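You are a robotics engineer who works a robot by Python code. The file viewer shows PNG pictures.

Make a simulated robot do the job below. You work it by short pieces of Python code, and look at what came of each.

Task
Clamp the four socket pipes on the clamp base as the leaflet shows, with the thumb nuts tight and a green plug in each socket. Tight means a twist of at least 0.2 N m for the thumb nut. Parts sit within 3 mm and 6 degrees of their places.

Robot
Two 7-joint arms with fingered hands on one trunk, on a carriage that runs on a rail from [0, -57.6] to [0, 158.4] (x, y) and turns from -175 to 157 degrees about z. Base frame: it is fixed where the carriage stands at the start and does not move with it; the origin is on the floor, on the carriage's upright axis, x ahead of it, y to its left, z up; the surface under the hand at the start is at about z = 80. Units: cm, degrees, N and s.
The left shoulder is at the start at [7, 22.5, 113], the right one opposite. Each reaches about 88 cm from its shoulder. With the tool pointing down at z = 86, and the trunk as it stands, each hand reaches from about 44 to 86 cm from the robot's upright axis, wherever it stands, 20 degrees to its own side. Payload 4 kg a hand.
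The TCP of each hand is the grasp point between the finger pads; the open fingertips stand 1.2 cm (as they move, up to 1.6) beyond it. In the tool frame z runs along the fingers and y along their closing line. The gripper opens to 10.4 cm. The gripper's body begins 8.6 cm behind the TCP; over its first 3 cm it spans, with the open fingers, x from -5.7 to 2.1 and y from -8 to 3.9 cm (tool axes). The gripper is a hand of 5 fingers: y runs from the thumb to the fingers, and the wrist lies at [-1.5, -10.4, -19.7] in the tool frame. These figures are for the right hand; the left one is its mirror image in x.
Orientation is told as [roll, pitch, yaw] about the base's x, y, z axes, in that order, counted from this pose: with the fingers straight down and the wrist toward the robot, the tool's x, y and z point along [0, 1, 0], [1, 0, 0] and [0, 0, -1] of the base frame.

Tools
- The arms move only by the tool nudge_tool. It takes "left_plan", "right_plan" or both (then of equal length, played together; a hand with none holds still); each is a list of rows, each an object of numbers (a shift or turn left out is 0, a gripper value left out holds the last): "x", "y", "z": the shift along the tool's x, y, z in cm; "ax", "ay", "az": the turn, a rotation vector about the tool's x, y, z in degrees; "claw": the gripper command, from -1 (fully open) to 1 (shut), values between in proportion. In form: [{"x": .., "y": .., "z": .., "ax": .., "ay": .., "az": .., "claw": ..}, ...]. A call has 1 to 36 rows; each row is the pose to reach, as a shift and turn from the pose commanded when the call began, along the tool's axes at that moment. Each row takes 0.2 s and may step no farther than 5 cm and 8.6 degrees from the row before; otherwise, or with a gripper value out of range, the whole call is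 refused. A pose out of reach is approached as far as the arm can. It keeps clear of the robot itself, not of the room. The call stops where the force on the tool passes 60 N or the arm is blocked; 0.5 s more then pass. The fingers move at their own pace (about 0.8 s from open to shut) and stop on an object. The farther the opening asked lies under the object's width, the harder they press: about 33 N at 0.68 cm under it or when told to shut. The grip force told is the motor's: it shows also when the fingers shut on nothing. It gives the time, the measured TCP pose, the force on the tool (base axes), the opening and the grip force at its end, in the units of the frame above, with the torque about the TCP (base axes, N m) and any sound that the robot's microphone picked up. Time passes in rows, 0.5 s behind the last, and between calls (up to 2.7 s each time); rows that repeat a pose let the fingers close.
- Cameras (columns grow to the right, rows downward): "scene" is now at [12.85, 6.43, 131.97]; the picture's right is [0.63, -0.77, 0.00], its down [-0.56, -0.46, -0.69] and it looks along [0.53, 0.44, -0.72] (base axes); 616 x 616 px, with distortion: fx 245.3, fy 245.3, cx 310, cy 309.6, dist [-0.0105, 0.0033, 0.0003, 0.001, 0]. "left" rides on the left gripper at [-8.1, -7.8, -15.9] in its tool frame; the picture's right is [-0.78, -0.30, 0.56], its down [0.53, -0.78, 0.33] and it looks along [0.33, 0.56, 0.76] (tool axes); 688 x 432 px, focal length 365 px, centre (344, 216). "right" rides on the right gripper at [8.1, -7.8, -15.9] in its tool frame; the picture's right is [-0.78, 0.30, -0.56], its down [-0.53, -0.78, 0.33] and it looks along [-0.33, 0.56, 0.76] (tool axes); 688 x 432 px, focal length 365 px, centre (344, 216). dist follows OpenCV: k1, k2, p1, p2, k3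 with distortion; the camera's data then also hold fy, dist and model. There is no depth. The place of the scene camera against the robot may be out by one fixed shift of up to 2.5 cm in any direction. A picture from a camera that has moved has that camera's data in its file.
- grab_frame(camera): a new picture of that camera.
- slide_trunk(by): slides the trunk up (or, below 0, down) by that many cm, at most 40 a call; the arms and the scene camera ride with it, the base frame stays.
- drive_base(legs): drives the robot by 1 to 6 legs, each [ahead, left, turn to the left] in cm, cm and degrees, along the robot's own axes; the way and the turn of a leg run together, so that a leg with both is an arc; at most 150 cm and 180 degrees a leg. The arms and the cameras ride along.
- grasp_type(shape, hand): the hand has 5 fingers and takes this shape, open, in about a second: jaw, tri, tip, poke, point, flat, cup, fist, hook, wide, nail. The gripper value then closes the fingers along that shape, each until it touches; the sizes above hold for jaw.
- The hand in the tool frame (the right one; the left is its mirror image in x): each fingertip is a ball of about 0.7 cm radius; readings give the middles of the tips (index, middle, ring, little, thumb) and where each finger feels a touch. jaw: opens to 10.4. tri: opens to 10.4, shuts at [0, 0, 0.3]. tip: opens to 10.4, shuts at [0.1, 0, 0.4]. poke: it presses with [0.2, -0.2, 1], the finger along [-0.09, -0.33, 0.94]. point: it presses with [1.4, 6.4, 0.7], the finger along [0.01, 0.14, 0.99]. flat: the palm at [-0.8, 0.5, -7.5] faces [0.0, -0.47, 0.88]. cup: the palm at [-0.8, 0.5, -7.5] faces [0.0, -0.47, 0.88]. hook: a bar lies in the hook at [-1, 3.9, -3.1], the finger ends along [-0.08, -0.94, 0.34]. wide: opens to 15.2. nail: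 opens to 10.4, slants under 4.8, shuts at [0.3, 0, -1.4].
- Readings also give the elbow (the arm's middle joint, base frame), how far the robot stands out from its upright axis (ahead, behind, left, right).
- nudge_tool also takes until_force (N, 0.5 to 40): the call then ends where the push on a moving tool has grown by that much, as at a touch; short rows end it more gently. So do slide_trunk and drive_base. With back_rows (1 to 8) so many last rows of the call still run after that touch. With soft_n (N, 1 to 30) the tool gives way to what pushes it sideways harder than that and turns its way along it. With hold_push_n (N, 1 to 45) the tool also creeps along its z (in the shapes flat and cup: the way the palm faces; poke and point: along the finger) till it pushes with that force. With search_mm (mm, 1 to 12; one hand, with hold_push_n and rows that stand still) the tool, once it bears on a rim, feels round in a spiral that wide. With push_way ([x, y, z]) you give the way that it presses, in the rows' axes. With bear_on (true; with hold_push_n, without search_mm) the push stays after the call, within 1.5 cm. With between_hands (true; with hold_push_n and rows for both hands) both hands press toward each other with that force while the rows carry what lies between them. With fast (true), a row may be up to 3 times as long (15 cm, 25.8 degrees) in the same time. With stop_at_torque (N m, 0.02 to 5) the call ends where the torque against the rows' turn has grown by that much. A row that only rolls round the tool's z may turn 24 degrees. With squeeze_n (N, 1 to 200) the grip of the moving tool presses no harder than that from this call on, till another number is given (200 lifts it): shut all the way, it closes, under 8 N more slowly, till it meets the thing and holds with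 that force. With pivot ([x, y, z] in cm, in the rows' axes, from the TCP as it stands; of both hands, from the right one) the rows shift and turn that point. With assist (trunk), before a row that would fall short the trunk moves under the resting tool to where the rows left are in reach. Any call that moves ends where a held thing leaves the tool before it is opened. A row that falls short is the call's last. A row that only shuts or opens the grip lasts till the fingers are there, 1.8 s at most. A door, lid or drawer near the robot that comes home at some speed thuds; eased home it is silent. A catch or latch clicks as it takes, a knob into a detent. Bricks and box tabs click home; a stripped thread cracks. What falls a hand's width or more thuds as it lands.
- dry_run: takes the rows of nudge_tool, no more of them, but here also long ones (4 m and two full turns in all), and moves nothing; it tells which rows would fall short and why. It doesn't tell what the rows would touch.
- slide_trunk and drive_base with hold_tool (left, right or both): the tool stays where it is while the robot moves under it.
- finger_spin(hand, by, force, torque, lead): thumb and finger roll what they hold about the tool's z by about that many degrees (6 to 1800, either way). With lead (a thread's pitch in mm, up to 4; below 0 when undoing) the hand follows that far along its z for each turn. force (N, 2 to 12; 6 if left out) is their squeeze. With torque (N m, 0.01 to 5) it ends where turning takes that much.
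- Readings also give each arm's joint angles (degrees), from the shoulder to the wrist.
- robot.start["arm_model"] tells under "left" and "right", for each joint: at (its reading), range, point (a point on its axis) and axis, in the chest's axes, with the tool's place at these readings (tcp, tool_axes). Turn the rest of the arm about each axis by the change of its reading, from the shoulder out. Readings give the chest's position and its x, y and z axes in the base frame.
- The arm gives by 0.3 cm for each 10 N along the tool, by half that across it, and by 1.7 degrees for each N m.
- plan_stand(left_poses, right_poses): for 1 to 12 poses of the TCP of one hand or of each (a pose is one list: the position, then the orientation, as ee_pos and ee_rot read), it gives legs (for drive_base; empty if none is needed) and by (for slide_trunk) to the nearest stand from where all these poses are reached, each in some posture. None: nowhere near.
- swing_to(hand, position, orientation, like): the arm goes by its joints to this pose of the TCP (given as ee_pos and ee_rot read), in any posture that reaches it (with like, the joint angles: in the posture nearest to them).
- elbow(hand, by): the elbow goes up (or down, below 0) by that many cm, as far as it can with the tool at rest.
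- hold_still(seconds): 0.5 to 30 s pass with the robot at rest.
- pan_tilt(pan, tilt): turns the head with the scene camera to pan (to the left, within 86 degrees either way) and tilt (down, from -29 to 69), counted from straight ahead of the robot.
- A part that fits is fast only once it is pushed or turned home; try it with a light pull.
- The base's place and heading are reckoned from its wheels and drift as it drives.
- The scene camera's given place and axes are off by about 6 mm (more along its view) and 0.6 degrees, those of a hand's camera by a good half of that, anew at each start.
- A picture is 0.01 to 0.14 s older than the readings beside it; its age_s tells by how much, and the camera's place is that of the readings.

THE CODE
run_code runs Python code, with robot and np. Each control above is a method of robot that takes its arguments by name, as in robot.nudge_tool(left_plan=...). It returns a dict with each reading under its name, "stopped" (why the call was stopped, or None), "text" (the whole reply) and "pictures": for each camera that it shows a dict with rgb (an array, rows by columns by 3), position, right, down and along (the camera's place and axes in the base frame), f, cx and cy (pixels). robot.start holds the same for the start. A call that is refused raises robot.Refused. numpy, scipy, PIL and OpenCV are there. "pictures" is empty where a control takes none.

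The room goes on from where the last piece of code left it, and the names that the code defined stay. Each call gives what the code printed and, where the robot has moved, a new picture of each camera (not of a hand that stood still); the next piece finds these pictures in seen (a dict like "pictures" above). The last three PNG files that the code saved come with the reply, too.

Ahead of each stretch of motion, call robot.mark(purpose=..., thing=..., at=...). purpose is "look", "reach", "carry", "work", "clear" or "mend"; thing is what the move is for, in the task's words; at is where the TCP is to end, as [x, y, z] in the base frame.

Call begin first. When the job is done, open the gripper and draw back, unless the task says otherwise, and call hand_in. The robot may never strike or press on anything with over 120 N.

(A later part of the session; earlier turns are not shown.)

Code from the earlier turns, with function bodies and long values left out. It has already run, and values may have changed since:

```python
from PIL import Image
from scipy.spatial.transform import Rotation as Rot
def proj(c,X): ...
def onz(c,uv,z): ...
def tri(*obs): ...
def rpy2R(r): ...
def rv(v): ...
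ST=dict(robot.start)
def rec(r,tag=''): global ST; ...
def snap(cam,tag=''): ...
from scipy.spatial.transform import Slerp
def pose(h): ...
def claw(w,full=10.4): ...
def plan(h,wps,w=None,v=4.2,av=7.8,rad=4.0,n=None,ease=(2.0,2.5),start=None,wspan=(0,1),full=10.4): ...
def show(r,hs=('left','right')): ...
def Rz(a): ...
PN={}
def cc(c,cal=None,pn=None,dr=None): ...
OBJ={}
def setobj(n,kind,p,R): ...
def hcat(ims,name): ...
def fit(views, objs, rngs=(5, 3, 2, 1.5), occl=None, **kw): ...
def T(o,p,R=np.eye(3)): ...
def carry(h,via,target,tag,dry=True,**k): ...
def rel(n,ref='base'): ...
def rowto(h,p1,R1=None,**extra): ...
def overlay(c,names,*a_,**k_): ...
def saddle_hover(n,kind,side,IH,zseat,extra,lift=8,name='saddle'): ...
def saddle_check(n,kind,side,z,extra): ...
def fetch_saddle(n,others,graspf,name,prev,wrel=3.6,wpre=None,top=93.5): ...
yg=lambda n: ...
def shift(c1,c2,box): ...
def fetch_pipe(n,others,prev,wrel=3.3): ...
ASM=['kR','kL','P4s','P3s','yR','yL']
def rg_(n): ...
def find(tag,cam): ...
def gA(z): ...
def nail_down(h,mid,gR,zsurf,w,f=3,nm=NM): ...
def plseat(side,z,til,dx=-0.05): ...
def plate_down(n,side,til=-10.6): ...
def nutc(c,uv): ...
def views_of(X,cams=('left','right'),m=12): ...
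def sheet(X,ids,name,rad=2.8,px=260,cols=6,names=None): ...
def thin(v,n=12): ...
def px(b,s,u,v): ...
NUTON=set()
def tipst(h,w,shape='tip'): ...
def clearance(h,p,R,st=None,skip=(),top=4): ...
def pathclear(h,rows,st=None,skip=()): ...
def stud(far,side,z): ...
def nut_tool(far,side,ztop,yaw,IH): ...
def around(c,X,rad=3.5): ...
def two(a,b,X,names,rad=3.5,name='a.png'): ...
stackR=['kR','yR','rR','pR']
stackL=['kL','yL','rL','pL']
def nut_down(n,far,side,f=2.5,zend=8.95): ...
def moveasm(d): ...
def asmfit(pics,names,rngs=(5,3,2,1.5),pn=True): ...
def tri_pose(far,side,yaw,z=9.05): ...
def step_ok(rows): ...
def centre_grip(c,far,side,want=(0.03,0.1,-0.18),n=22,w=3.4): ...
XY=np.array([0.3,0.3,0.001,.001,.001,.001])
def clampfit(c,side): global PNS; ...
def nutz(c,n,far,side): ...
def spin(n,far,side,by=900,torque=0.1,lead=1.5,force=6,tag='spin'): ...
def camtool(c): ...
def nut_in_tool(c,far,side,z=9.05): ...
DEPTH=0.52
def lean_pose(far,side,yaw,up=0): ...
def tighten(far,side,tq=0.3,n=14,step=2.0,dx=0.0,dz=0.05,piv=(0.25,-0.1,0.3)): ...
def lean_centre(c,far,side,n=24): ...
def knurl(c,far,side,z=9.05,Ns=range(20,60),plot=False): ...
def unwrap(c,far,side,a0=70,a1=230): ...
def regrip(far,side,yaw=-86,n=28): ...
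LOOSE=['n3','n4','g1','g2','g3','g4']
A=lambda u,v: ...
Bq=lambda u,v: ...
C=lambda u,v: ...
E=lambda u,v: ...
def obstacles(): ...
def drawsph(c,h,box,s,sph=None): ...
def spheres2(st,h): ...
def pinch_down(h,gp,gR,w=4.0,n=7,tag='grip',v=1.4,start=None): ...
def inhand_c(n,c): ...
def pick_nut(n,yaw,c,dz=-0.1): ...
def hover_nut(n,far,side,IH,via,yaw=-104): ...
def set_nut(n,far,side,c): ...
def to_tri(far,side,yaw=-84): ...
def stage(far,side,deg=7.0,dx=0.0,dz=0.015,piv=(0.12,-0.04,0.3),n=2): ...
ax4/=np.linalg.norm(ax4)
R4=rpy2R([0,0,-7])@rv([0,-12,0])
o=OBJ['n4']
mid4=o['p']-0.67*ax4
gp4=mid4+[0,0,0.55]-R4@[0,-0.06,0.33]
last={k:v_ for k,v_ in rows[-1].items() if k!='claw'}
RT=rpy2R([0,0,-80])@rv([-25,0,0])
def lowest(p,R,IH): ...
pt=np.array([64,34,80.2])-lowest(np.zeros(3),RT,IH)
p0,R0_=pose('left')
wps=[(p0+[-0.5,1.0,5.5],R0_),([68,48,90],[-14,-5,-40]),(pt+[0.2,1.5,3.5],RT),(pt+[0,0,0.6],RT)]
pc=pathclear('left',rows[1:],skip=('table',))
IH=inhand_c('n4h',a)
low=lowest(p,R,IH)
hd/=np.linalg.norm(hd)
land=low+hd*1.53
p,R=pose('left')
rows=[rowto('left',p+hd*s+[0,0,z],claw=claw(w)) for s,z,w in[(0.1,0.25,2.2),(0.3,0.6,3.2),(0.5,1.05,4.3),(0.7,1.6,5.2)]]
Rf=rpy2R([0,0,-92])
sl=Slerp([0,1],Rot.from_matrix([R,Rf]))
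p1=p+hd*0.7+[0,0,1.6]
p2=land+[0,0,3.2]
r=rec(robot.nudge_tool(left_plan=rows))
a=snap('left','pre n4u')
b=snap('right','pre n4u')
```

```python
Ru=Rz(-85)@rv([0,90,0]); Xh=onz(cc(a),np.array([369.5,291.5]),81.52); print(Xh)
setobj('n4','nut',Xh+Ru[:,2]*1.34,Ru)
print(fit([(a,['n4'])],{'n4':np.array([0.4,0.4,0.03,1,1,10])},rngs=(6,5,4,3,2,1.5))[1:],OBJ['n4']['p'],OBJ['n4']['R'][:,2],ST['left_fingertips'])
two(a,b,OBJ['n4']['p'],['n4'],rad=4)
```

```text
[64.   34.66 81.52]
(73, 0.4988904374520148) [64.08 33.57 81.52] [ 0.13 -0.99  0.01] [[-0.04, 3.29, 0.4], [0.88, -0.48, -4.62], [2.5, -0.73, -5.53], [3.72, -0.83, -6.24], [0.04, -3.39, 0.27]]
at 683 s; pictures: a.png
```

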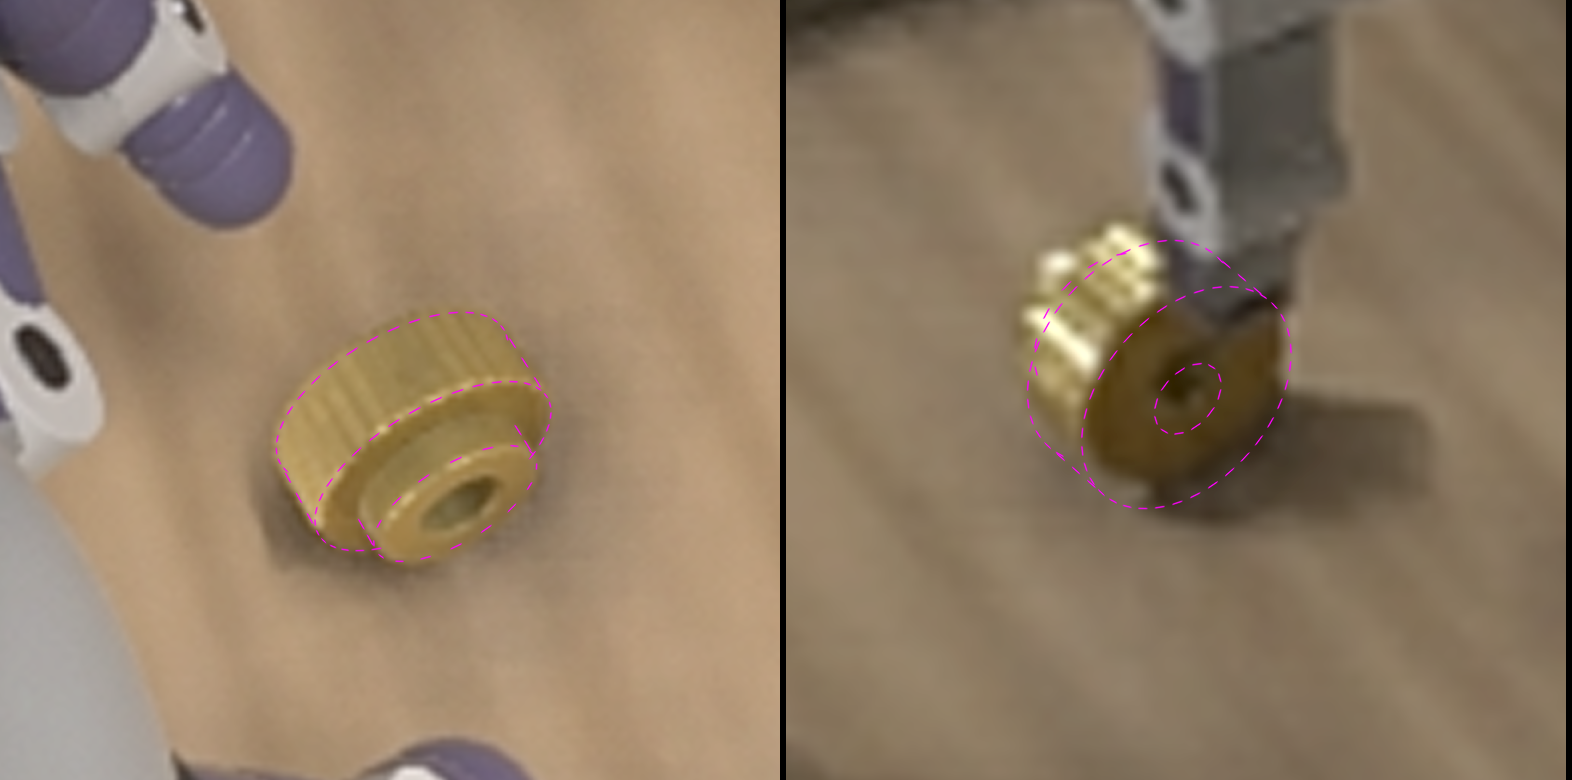

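```python
hd=-OBJ['n4']['R'][:,2].copy(); hd[2]=0; hd/=np.linalg.norm(hd); top=OBJ['n4']['p']; Rf=rpy2R([0,0,-88]); ti=np.array([-0.04,3.29,0.4])
land=top+hd*(0.89+1.53); land[2]=81.56
st=camtool(a); s0=np.r_[(top-hd*1.05)[:2],82.5]-Rf@ti
robot.mark(purpose='work',thing='thumb nut',at=[float(x) for x in s0+hd*2.7])
rows=plan('left',[(s0,Rf)],n=4,start=st)
def rowfrom(st,p1,R1,**extra):
    p,R=st; return {**dict(zip(['x','y','z','ax','ay','az'],[float(v) for v in np.r_[R.T@(p1-p),np.degrees(Rot.from_matrix(R.T@R1).as_rotvec())]])),**extra}
for s in(0.3,0.7,1.1,1.5,1.9,2.3,2.7): rows.append(rowfrom(st,s0+hd*s,Rf))
e=s0+hd*2.7; h2=land+[0,0,2.6]
for f,z in((0.15,0.7),(0.5,1.15),(0.85,1.26),(1,1.26)): q=e+(h2-e)*f; q[2]=e[2]+z; rows.append(rowfrom(st,q,Rf))
print(step_ok(rows))
r=rec(robot.nudge_tool(left_plan=rows)); show(r,('left',))
a=snap('left','pre n4u'); b=snap('right','pre n4u'); setobj('n4','nut',land,np.eye(3))
two(a,b,land,['n4'],rad=5)
```

```text
[(0.36, 0.7), (0.81, 1.6), (0.57, 1.2), (0.21, 0.4), (0.3, 0.0), (0.4, 0.0), (0.4, 0.0), (0.4, 0.0), (0.4, 0.0), (0.4, 0.0), (0.4, 0.0), (0.8, 0.0), (0.99, 0.0), (0.89, 0.0), (0.38, 0.0)]
t 686.7 stopped: None
left [63.91, 36.2, 84.1] [0.0, 0.2, -87.9] F [-0.9, -0.4, -0.5] T [0.01, -0.02, -0.03] w 5.12 g 0.0 q [77.4, 16.4, -81.9, 57.0, 107.2, -63.9, -55.8]
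   left joints allow a turn about the tool's z of : [30.0, -180.0]
at 687 s; pictures: scene, left, a.png
```

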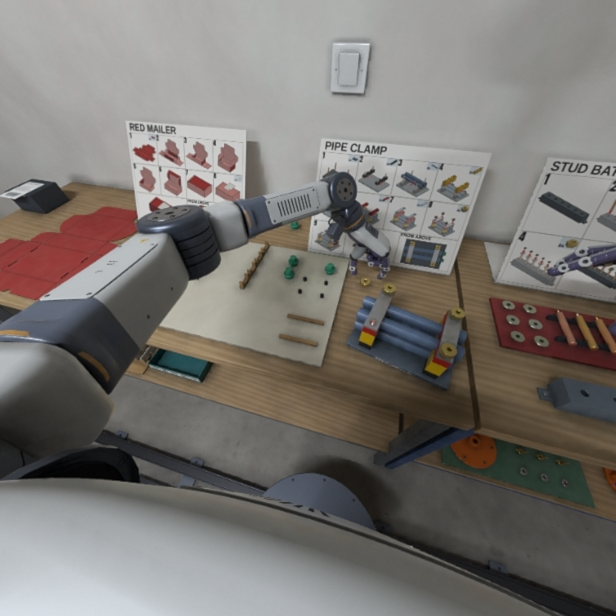

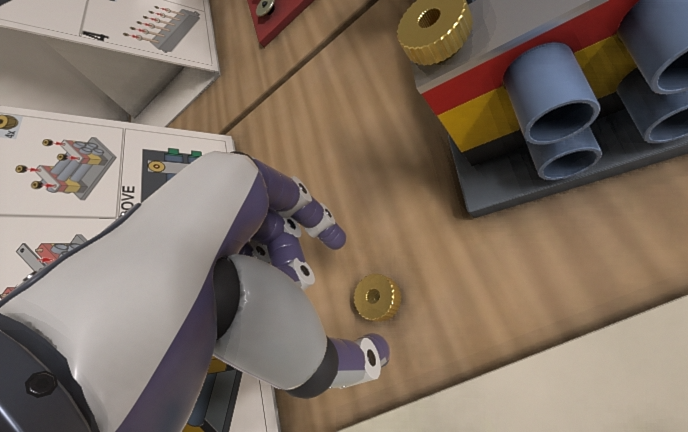

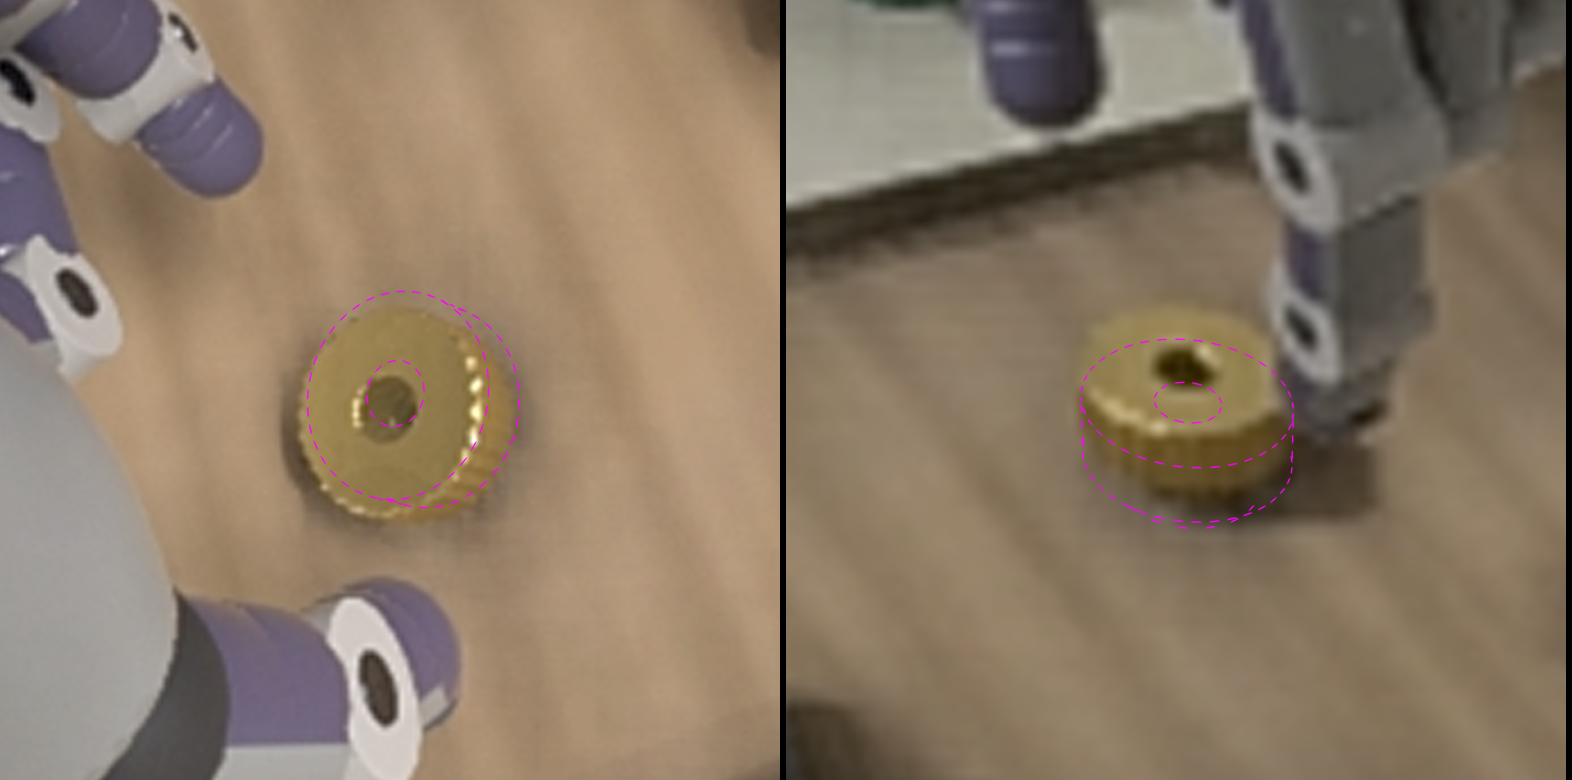

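```python
OBJ['n4']['p']+=[0.05,0.22,0]; print(fit([(a,['n4'])],{'n4':XY},rngs=(5,4,3,2,1.5))[1:],OBJ['n4']['p']); LOOSE.append('n4')
robot.mark(purpose='reach',thing='thumb nut',at=[float(x) for x in OBJ['n4']['p']])
IH,a=pick_nut('n4',-90,a)
overlay(a,['n4g'],(270,170,450,330),4,name='b.png')
assert abs(IH[0][0])<0.4 and ST['left_width']>2
p0,R0_=pose('left')
a,b=hover_nut('n4',0,1,IH,[(p0+[-0.5,0.5,8],R0_),([55,39,94.5],[0,0,-98])])
```

```text
(73, 0.2469219527240179) [63.94 36.12 81.56]
6 rows t 689.6 stopped: None
left [63.78, 36.08, 81.4] [-0.1, -0.1, -90.2] F [0.2, -0.2, 1.1] T [-0.01, 0.01, 0.02] w 2.39 g 6.8 q [74.6, 14.8, -81.2, 53.6, 107.2, -64.1, -60.9]
   left_mean force : [0.0, 0.01, -0.09]
   left_touch : [[-0.07, 1.21, 0.45], None, None, None, [0.0, -1.39, 0.3]]
   right_mean force : [0.04, -0.14, -0.21]
   left joints allow a turn about the tool's z of : [30.0, -180.0]
[[-0.04, 1.7, 0.34], [0.87, -0.33, -5.22], [2.47, -0.86, -6.05], [3.59, -0.8, -6.71], [-0.03, -1.97, 0.21]]
in hand [ 0.08 -0.06 -0.21] [-0. -0. -1.]
10 [(1.21, 'stud', 7, [-0.0, 1.7, 0.3]), (1.36, 'stack1', 7, [-0.0, 1.7, 0.3]), (2.74, 'pipes', 7, [-0.0, 1.7, 0.3]), (3.89, 'nut', 3, [-0.0, 2.5, -0.4])]
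10 rows t 692.1 stopped: None
left [44.37, 33.33, 91.61] [0.3, 0.1, -103.8] F [-0.1, -0.2, -0.6] T [0.02, 0.0, 0.0] w 2.38 g 6.8 q [82.2, 29.8, -83.6, 103.6, 104.0, -62.6, -35.0]
   left_touch : [[-0.05, 1.2, 0.34], None, None, None, [0.02, -1.34, 0.32]]
   left joints allow a turn about the tool's z of : [150.0, -180.0]
(349, 0.25877924212043163) [-0.03 -0.04 -0.08  0.08 -0.08 -0.05]
({('o', 'n4h'): array([0.02, 0.02, 0.03, 1.26, 1.23, 0.  ])}, 51, 0.2068378860328787)
(array([-4.83,  6.89, 10.28]), array([0.77, 0.19, 0.25]))
at 692 s; pictures: scene, left, b.png, a.png
```

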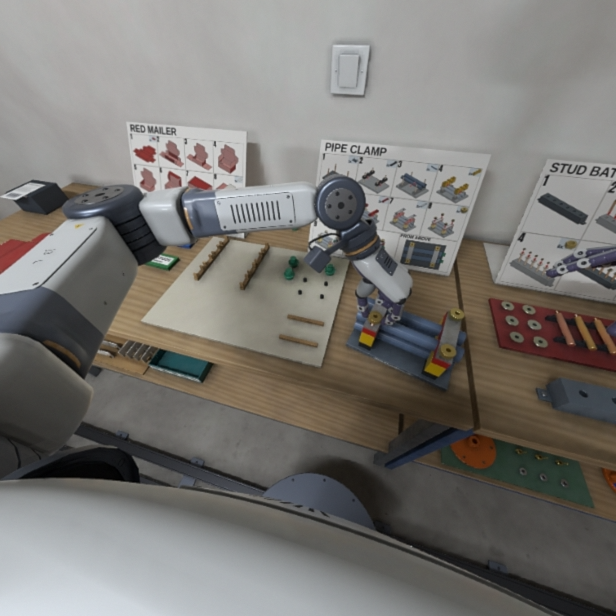

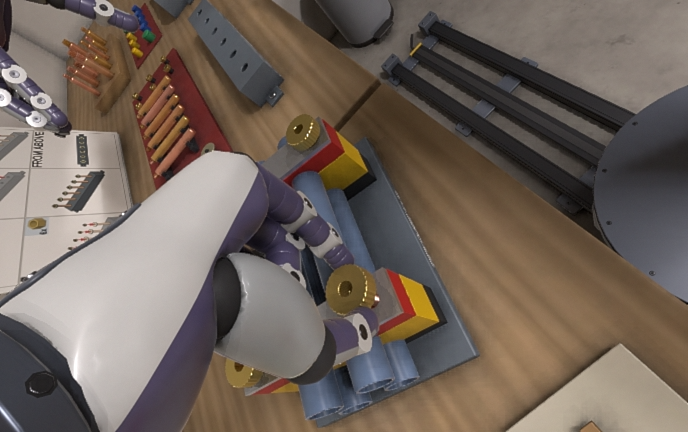

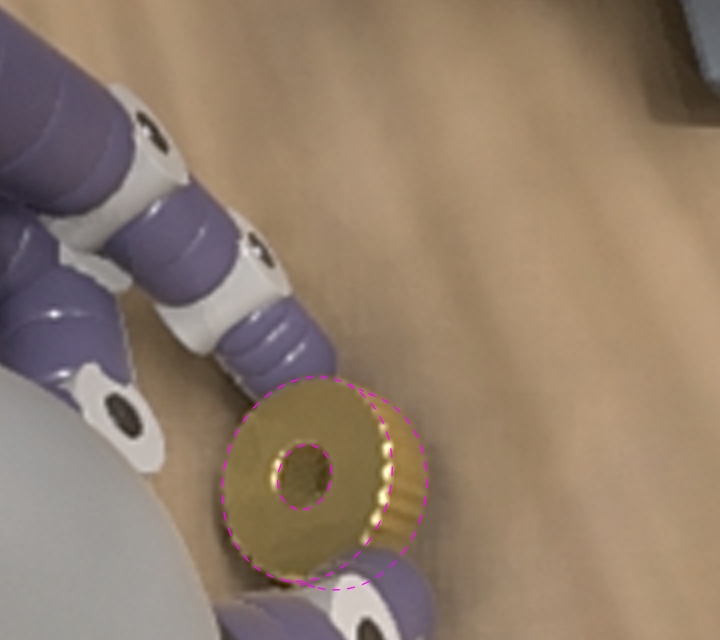

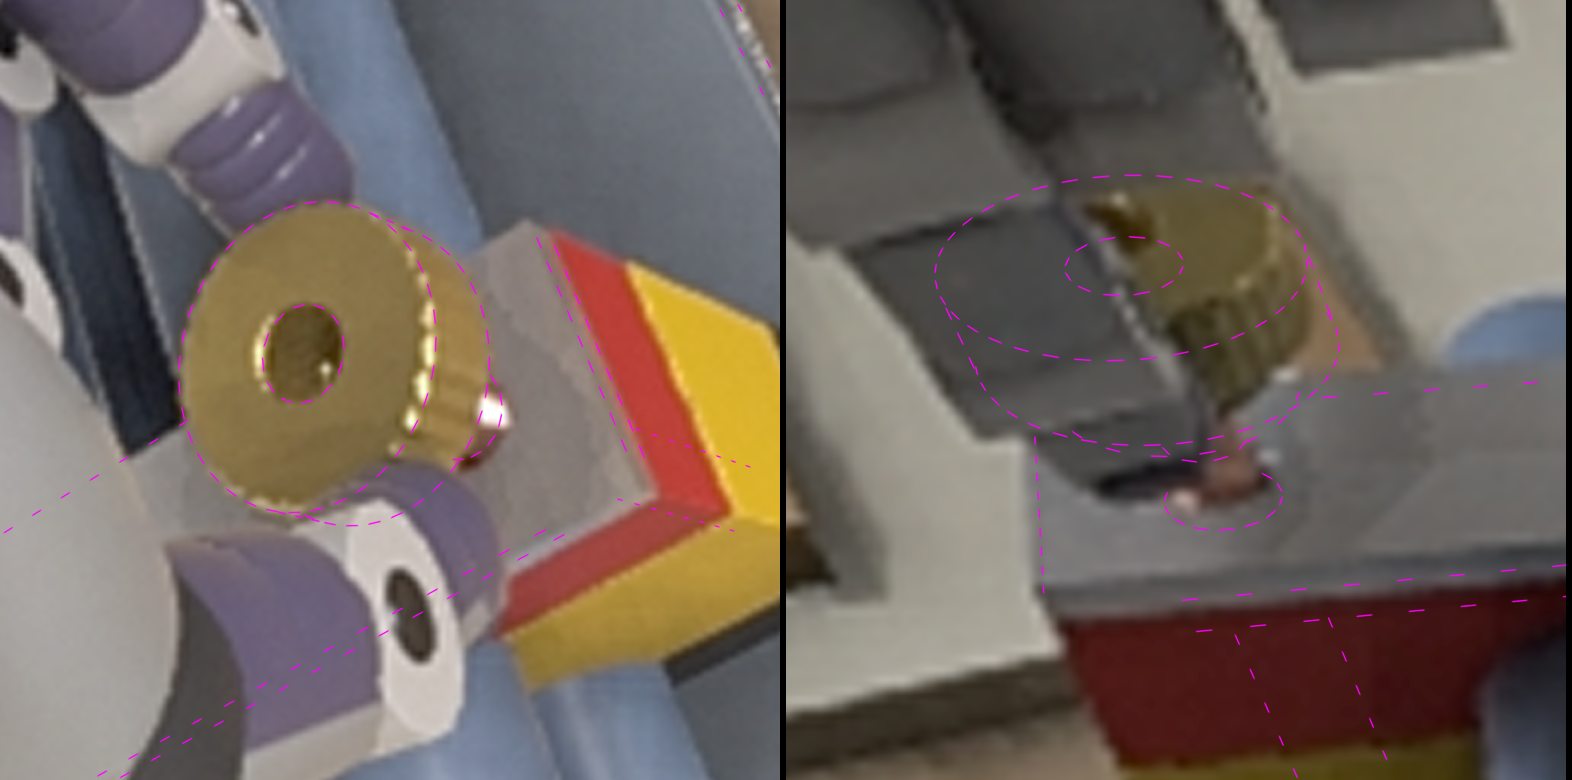

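```python
print(clampfit(b,1),np.round(PN[b['id']],2))
bb_,s_=around(b,stud(0,1,8.8))
uv=px(bb_[:2],s_,1118-786,222); print('bore seen',uv,'model',proj(cc(b),OBJ['n4h']['p']))
print(tri((cc(a),proj(cc(a),OBJ['n4h']['p'])),(cc(b),uv)))
X=tri((cc(a),proj(cc(a),OBJ['n4h']['p'])),(cc(b),uv))[0]; print(OBJ['base']['R'].T@(X-OBJ['base']['p']))
two(a,b,stud(0,1,8.8),['n4h','base','pL'])
```

```text
(560, 0.282792531277142) [ 0.11 -0.03 -0.15 -0.06  0.15  0.  ]
bore seen [50.9  93.18] model [51.87 97.33]
(array([44.55, 33.42, 91.97]), [array([-1.3,  1.2]), array([-0.9,  0.5])])
[-4.88  7.04 10.56]
at 692 s; pictures: a.png
```

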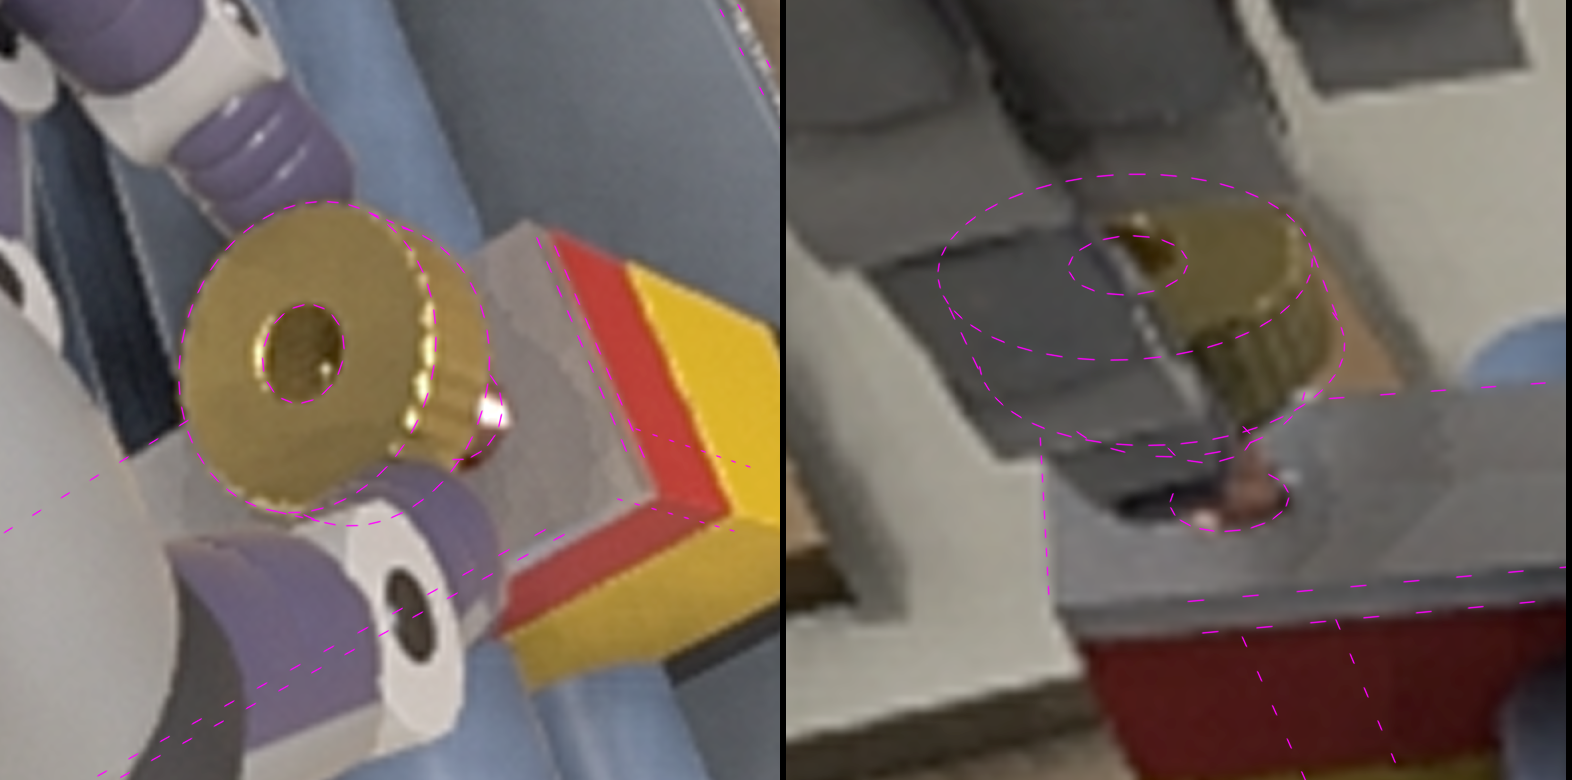

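```python
OBJ['n4h']['p']=T(OBJ['base'],[-4.85,6.93,10.35])[0]
a,b=set_nut('n4',0,1,a)
```

```text
t 694.0 stopped: stopped in row 7 (left hand): the force on the tool changed by as much as was asked; the commanded pose now lies on the row's line, as far along as the tool got
left [44.5, 33.3, 90.91] [0.3, 0.0, -103.8] F [-1.5, 0.2, 0.9] T [-0.02, -0.01, -0.02] w 2.42 g 6.9 q [81.3, 29.8, -83.7, 103.2, 103.5, -62.3, -35.6]
   left_touch : [[-0.1, 1.22, 0.38], None, None, None, [0.02, -1.36, 0.22]]
   left joints allow a turn about the tool's z of : [150.0, -180.0]
   stopped in row 7 (left hand) : the force on the tool changed by as much as was asked; the commanded pose now lies on the row's line, as far along as the tool got
shift [0.06 0.09 0.  ] nut top now about 9.649999999999949
(345, 0.23786355450783955) [-0.02 -0.1  -0.04 -0.08 -0.06  0.01]
(array([-4.82,  6.97,  9.68]), array([-0.62, -0.47,  0.03])) tool [ 0.04 -0.07 -0.27]
at 694 s; pictures: scene, left, a.png
```

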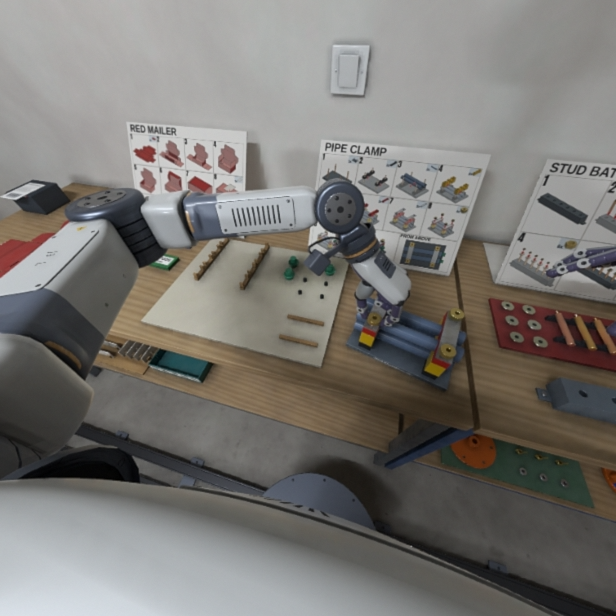

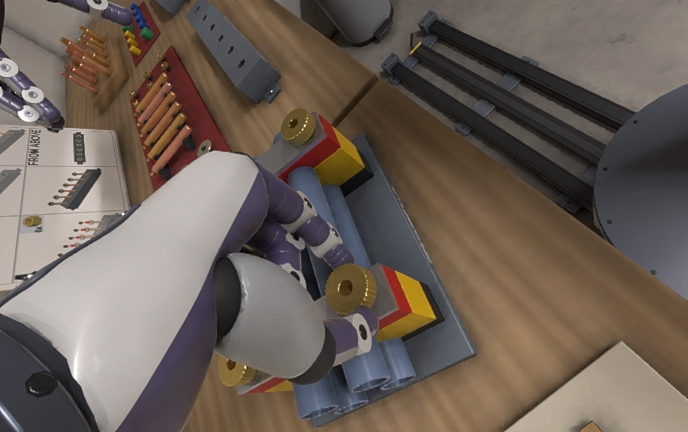

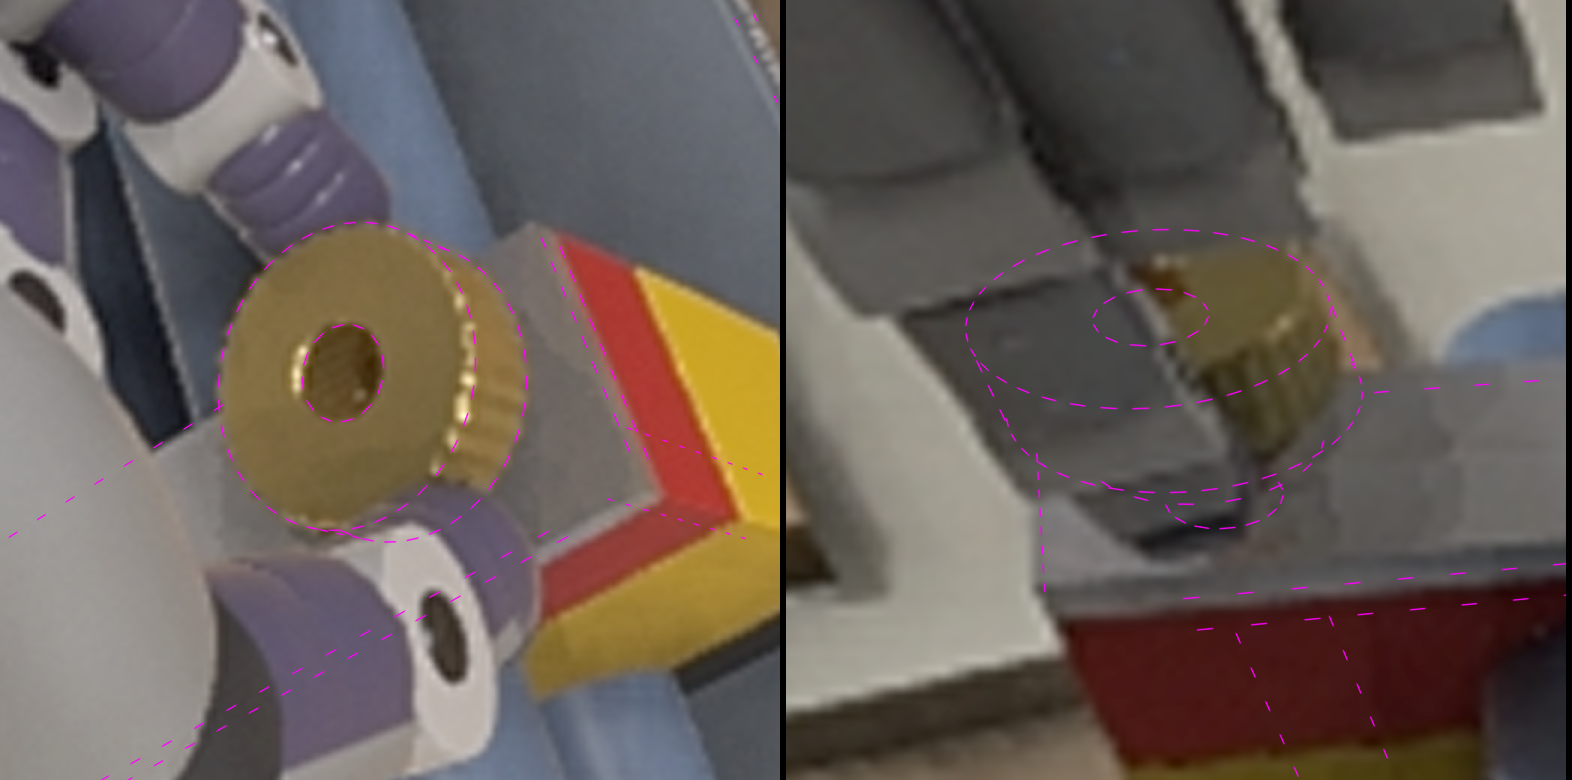

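```python
robot.mark(purpose='work',thing='thumb nut',at=[44.5,33.3,90.4])
a,b=spin('n4s',0,1,by=1100,torque=0.07,lead=1.4,force=6)
if ST['stopped'] is None and 8.95<rel('n4s')[0][2]<9.35:
    a,b=spin('n4s',0,1,by=450,torque=0.07,lead=1.4,force=9)
```

```text
t 753.3 stopped: None
left [44.66, 33.38, 90.47] [0.3, 0.0, -103.8] F [-0.1, -0.8, -0.1] T [0.01, 0.01, 0.0] w 3.46 g 0.1 q [80.9, 29.9, -83.9, 103.2, 103.1, -62.1, -35.8]
   fingers rolled : 1097.0
   strokes : 30
(346, 0.2519844393321441) [-0.06  0.03 -0.06  0.01 -0.04  0.03]
[-4.83  6.99  9.15] tool [-0.01  0.   -0.17]
t 764.5 stopped: the twist at the wrist rose to the torque asked for
left [44.65, 33.4, 90.4] [0.3, 0.0, -103.8] F [0.5, 0.1, 0.1] T [-0.01, -0.02, -0.03] w 3.03 g 0.0 q [80.8, 29.8, -84.0, 103.2, 103.0, -62.0, -35.8]
   left_mean force : [-0.34, 0.0, -0.07]
   right_mean force : [0.08, 0.0, -0.07]
   fingers rolled : 148.0
   strokes : 4
(353, 0.23527514016156093) [-0.1  -0.04 -0.07 -0.05 -0.03 -0.08]
[-4.82  6.99  9.08] tool [-0.01 -0.01 -0.21]
at 764 s; pictures: scene, left, a.png
```

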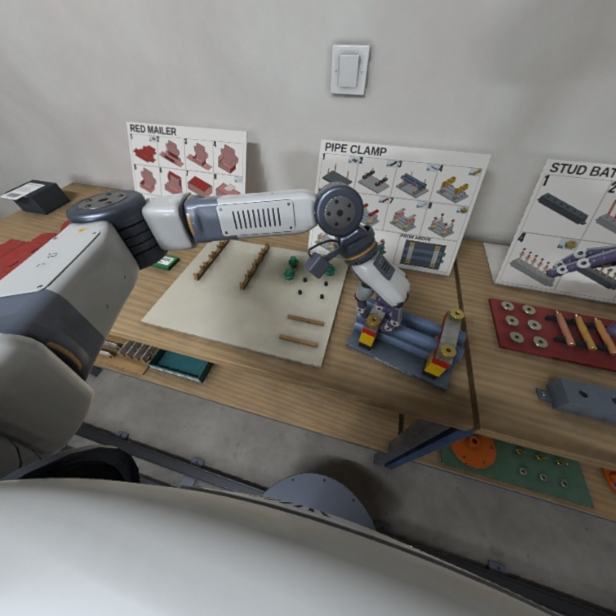

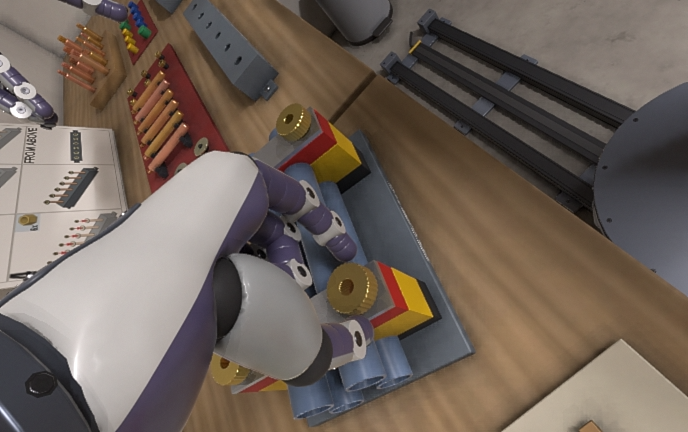

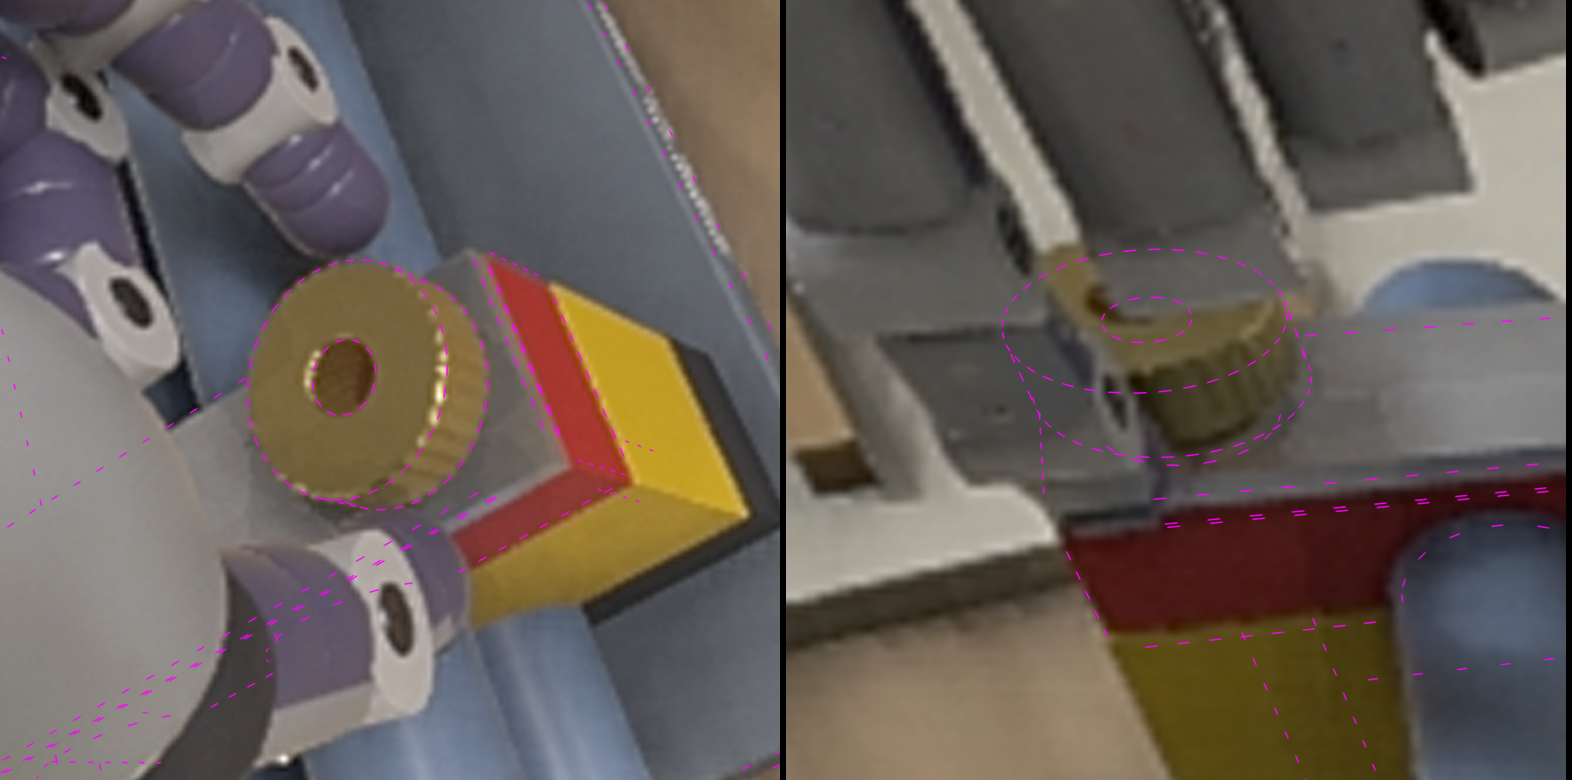

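```python
ASM.append('n4s'); NUTON.add((False,1))
a=to_tri(0,1,yaw=-76)
a=lean_centre(a,0,1,n=22); nt=nut_in_tool(a,0,1,9.05-DEPTH); assert abs(nt[0]-0.1)<0.2 and abs(nt[2]-0.28)<0.12
robot.mark(purpose='work',thing='thumb nut',at=[float(x) for x in pose('left')[0]])
pics=[a]
for k,(deg,n_) in enumerate([(21,6)]+[(7,2)]*8):
    c,tq,nt,t=stage(0,1,deg=deg,n=n_,dx=-0.01); pics.append(c)
    if tq>0.275 or t[4][0]-nt[0]>0.08 or t[4][0]-nt[0]<-0.5 or nt[0]>0.35: break
Image.fromarray(np.vstack([unwrap(c,0,1,a0=60,a1=220) for c in pics])).save('b.png')
```

```text
7 rows t 766.4 stopped: None
left [44.51, 33.24, 91.18] [-0.1, -4.8, -76.0] F [-0.1, 0.2, -0.5] T [0.01, 0.0, -0.01] w 4.42 g 0.0 q [81.5, 36.4, -86.7, 116.0, 80.5, -49.7, 4.1]
   left joints allow a turn about the tool's z of : [180.0, -150.0]
t 770.8 stopped: None
left [44.45, 33.34, 90.23] [-0.2, -5.3, -76.1] F [-0.3, -0.5, 0.7] T [0.03, -0.01, 0.0] w 3.89 g 7.2 q [80.2, 36.7, -87.1, 116.0, 79.2, -48.5, 3.7]
   left_mean force : [-0.12, -0.2, 0.09]
   right_mean force : [0.08, -0.1, -0.14]
   left joints allow a turn about the tool's z of : [180.0, -150.0]
(456, 0.27788631914119) [ 0.14 -0.03  0.27]
t 773.3 stopped: None
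left [44.44, 33.34, 90.25] [-0.1, -5.2, -76.1] F [-1.2, 1.0, -0.2] T [0.03, -0.01, -0.03] w 1.85 g 14.7 q [80.2, 36.7, -87.1, 116.0, 79.3, -48.6, 3.6]
   left_mean force : [-0.41, 0.41, 0.11]
   left_touch : [[-0.6, 1.06, 0.32], [0.73, 1.13, 0.39], None, None, [0.03, -1.39, 0.29]]
   right_mean force : [0.11, -0.03, -0.06]
   left joints allow a turn about the tool's z of : [180.0, -150.0]
[[-0.88, 1.39, 0.44], [0.84, 1.62, 0.35], [2.52, -0.68, -6.27], [3.6, -0.51, -6.85], [-0.03, -1.88, 0.28]]
(407, 0.3031278313559671) nut in tool [ 0.16 -0.04  0.3 ]
t 774.9 yaw -97.1 twist 0.100 F [ 1.6 -0.1  0.1] g 22.3 nut [ 0.05 -0.05  0.25] tips [-0.88  1.39  0.44] [0.82 1.52 0.26] [-0.18 -1.83  0.27] None
t 775.6 yaw -103.6 twist 0.159 F [ 1.5 -2.5 -0.2] g 22.0 nut [ 0.06 -0.04  0.24] tips [-0.91  1.51  0.42] [0.82 1.52 0.26] [-0.18 -1.83  0.27] None
t 776.4 yaw -110.8 twist 0.169 F [ 1.4 -1.2 -0. ] g 21.7 nut [ 0.09 -0.05  0.23] tips [-0.91  1.51  0.42] [0.82 1.52 0.26] [-0.19 -1.77  0.19] None
t 777.2 yaw -117.5 twist 0.199 F [ 2.6 -1.8  0.8] g 22.3 nut [ 0.1  -0.05  0.24] tips [-0.97  1.4   0.39] [0.82 1.52 0.26] [-0.19 -1.77  0.19] None
t 778.0 yaw -124.7 twist 0.261 F [0.5 2.  0.2] g 21.8 nut [ 0.06 -0.05  0.23] tips [-0.87  1.5   0.46] [0.82 1.52 0.26] [ 0.   -1.87  0.23] None
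t 778.8 yaw -131.6 twist 0.229 F [ 0.6 -1.2 -0.1] g 21.4 nut [ 0.07 -0.03  0.28] tips [-0.93  1.48  0.26] [0.82 1.52 0.26] [ 0.   -1.87  0.23] None
t 779.6 yaw -138.3 twist 0.259 F [ 2.1 -2.1  0.1] g 22.1 nut [ 0.05 -0.03  0.26] tips [-0.93  1.48  0.26] [0.82 1.52 0.26] [ 0.   -1.87  0.23] None
t 780.4 yaw -145.8 twist 0.151 F [ 2.3 -1.6  0.2] g 22.1 nut [ 0.02 -0.08  0.27] tips [-0.87  1.18  0.3 ] [0.77 1.17 0.29] [ 1.   -1.36  0.13] None
at 780 s; pictures: scene, left, b.png
```

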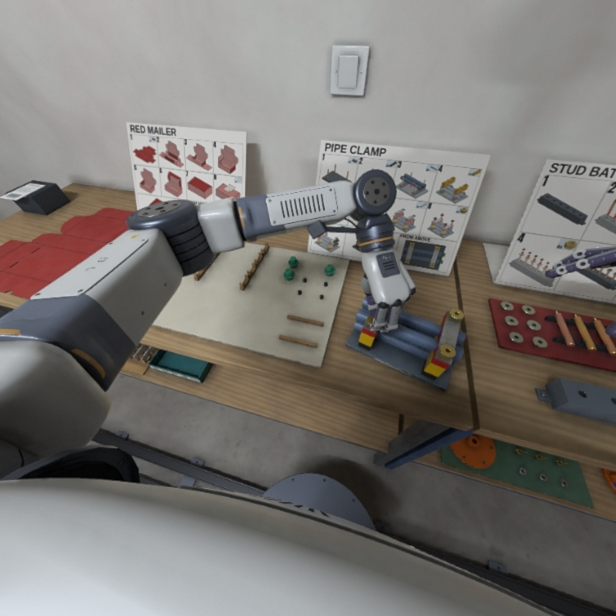

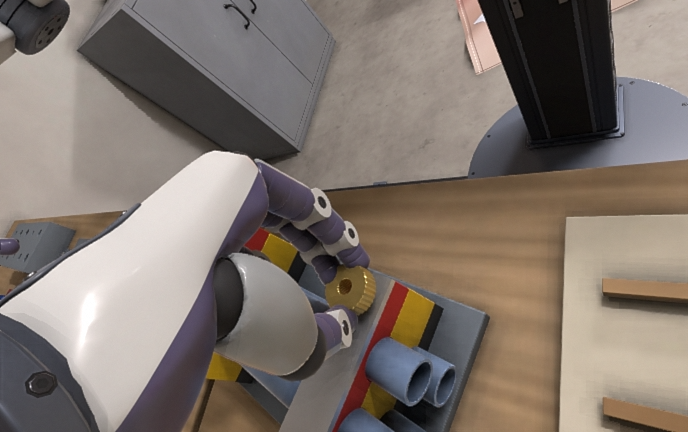

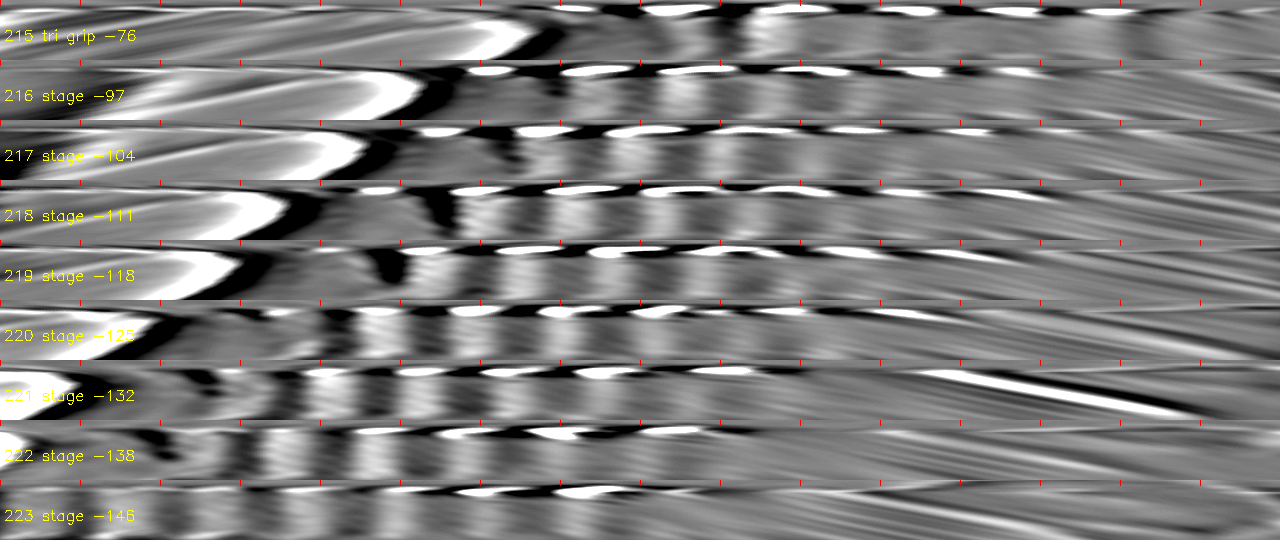

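```python
robot.mark(purpose='clear',thing='thumb nut',at=[44.5,33.3,91.8])
r=rec(robot.nudge_tool(left_plan=[{'z':-0.2,'claw':claw(4.2)},{'z':-0.8,'claw':claw(4.2)},{'z':-1.5,'claw':claw(4.2)}])); show(r,('left',))
a=snap('left','nuts done'); b=snap('right','nuts done'); asmfit([a,b],['base']+stackR+stackL+['n2s','n1s','n3s','n4s'])
PIPES=['P1s','P2s','P3s','P4s']
print(fit([(a,PIPES),(b,PIPES)],{n:np.array([0.1,0.2,0.1,0.3,0.01,0.3]) for n in PIPES},rngs=(3,2,1.5),occl=ASM+['base'])[1:])
for n in PIPES: print(n,rel(n),OBJ['base']['R'].T@OBJ[n]['R'])
hcat([overlay(b,PIPES+['n2s','n1s'],(40,150,300,330),5,save=False)],'a.png')
```

```text
t 781.6 stopped: None
left [44.7, 33.65, 91.7] [-0.3, -5.1, -145.9] F [-0.6, -0.1, -0.7] T [-0.06, -0.01, 0.0] w 4.33 g 0.0 q [79.5, 18.1, -79.8, 82.6, 121.1, -89.7, -81.1]
   left joints allow a turn about the tool's z of : [100.0, -230.0]
base [47.55 25.3  81.41] [  0.     0.   -13.85] n 1175 med 0.38 [array([ 0.01, -0.02, -0.07,  0.05, -0.09, -0.01]), array([-0.01,  0.02, -0.06, -0.17,  0.09,  0.05])]
(357, 0.1945851256774812)
P1s (array([ 1.96, -8.51,  5.47]), array([13.97,  0.25, 90.02])) [[-0.   -0.97  0.24]
 [ 1.    0.    0.  ]
 [-0.    0.24  0.97]]
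P2s (array([-2.05, -8.7 ,  5.46]), array([-0.04,  0.28, 90.05])) [[-0. -1. -0.]
 [ 1. -0.  0.]
 [-0. -0.  1.]]
P3s (array([ 2.01, -8.53,  1.88]), array([11.99,  0.09, 90.3 ])) [[-0.01 -0.98  0.21]
 [ 1.   -0.    0.  ]
 [-0.    0.21  0.98]]
P4s (array([-2.01, -8.71,  1.87]), array([-0.03,  0.14, 90.18])) [[-0. -1. -0.]
 [ 1. -0.  0.]
 [-0. -0.  1.]]
at 782 s; pictures: scene, left, a.png
```

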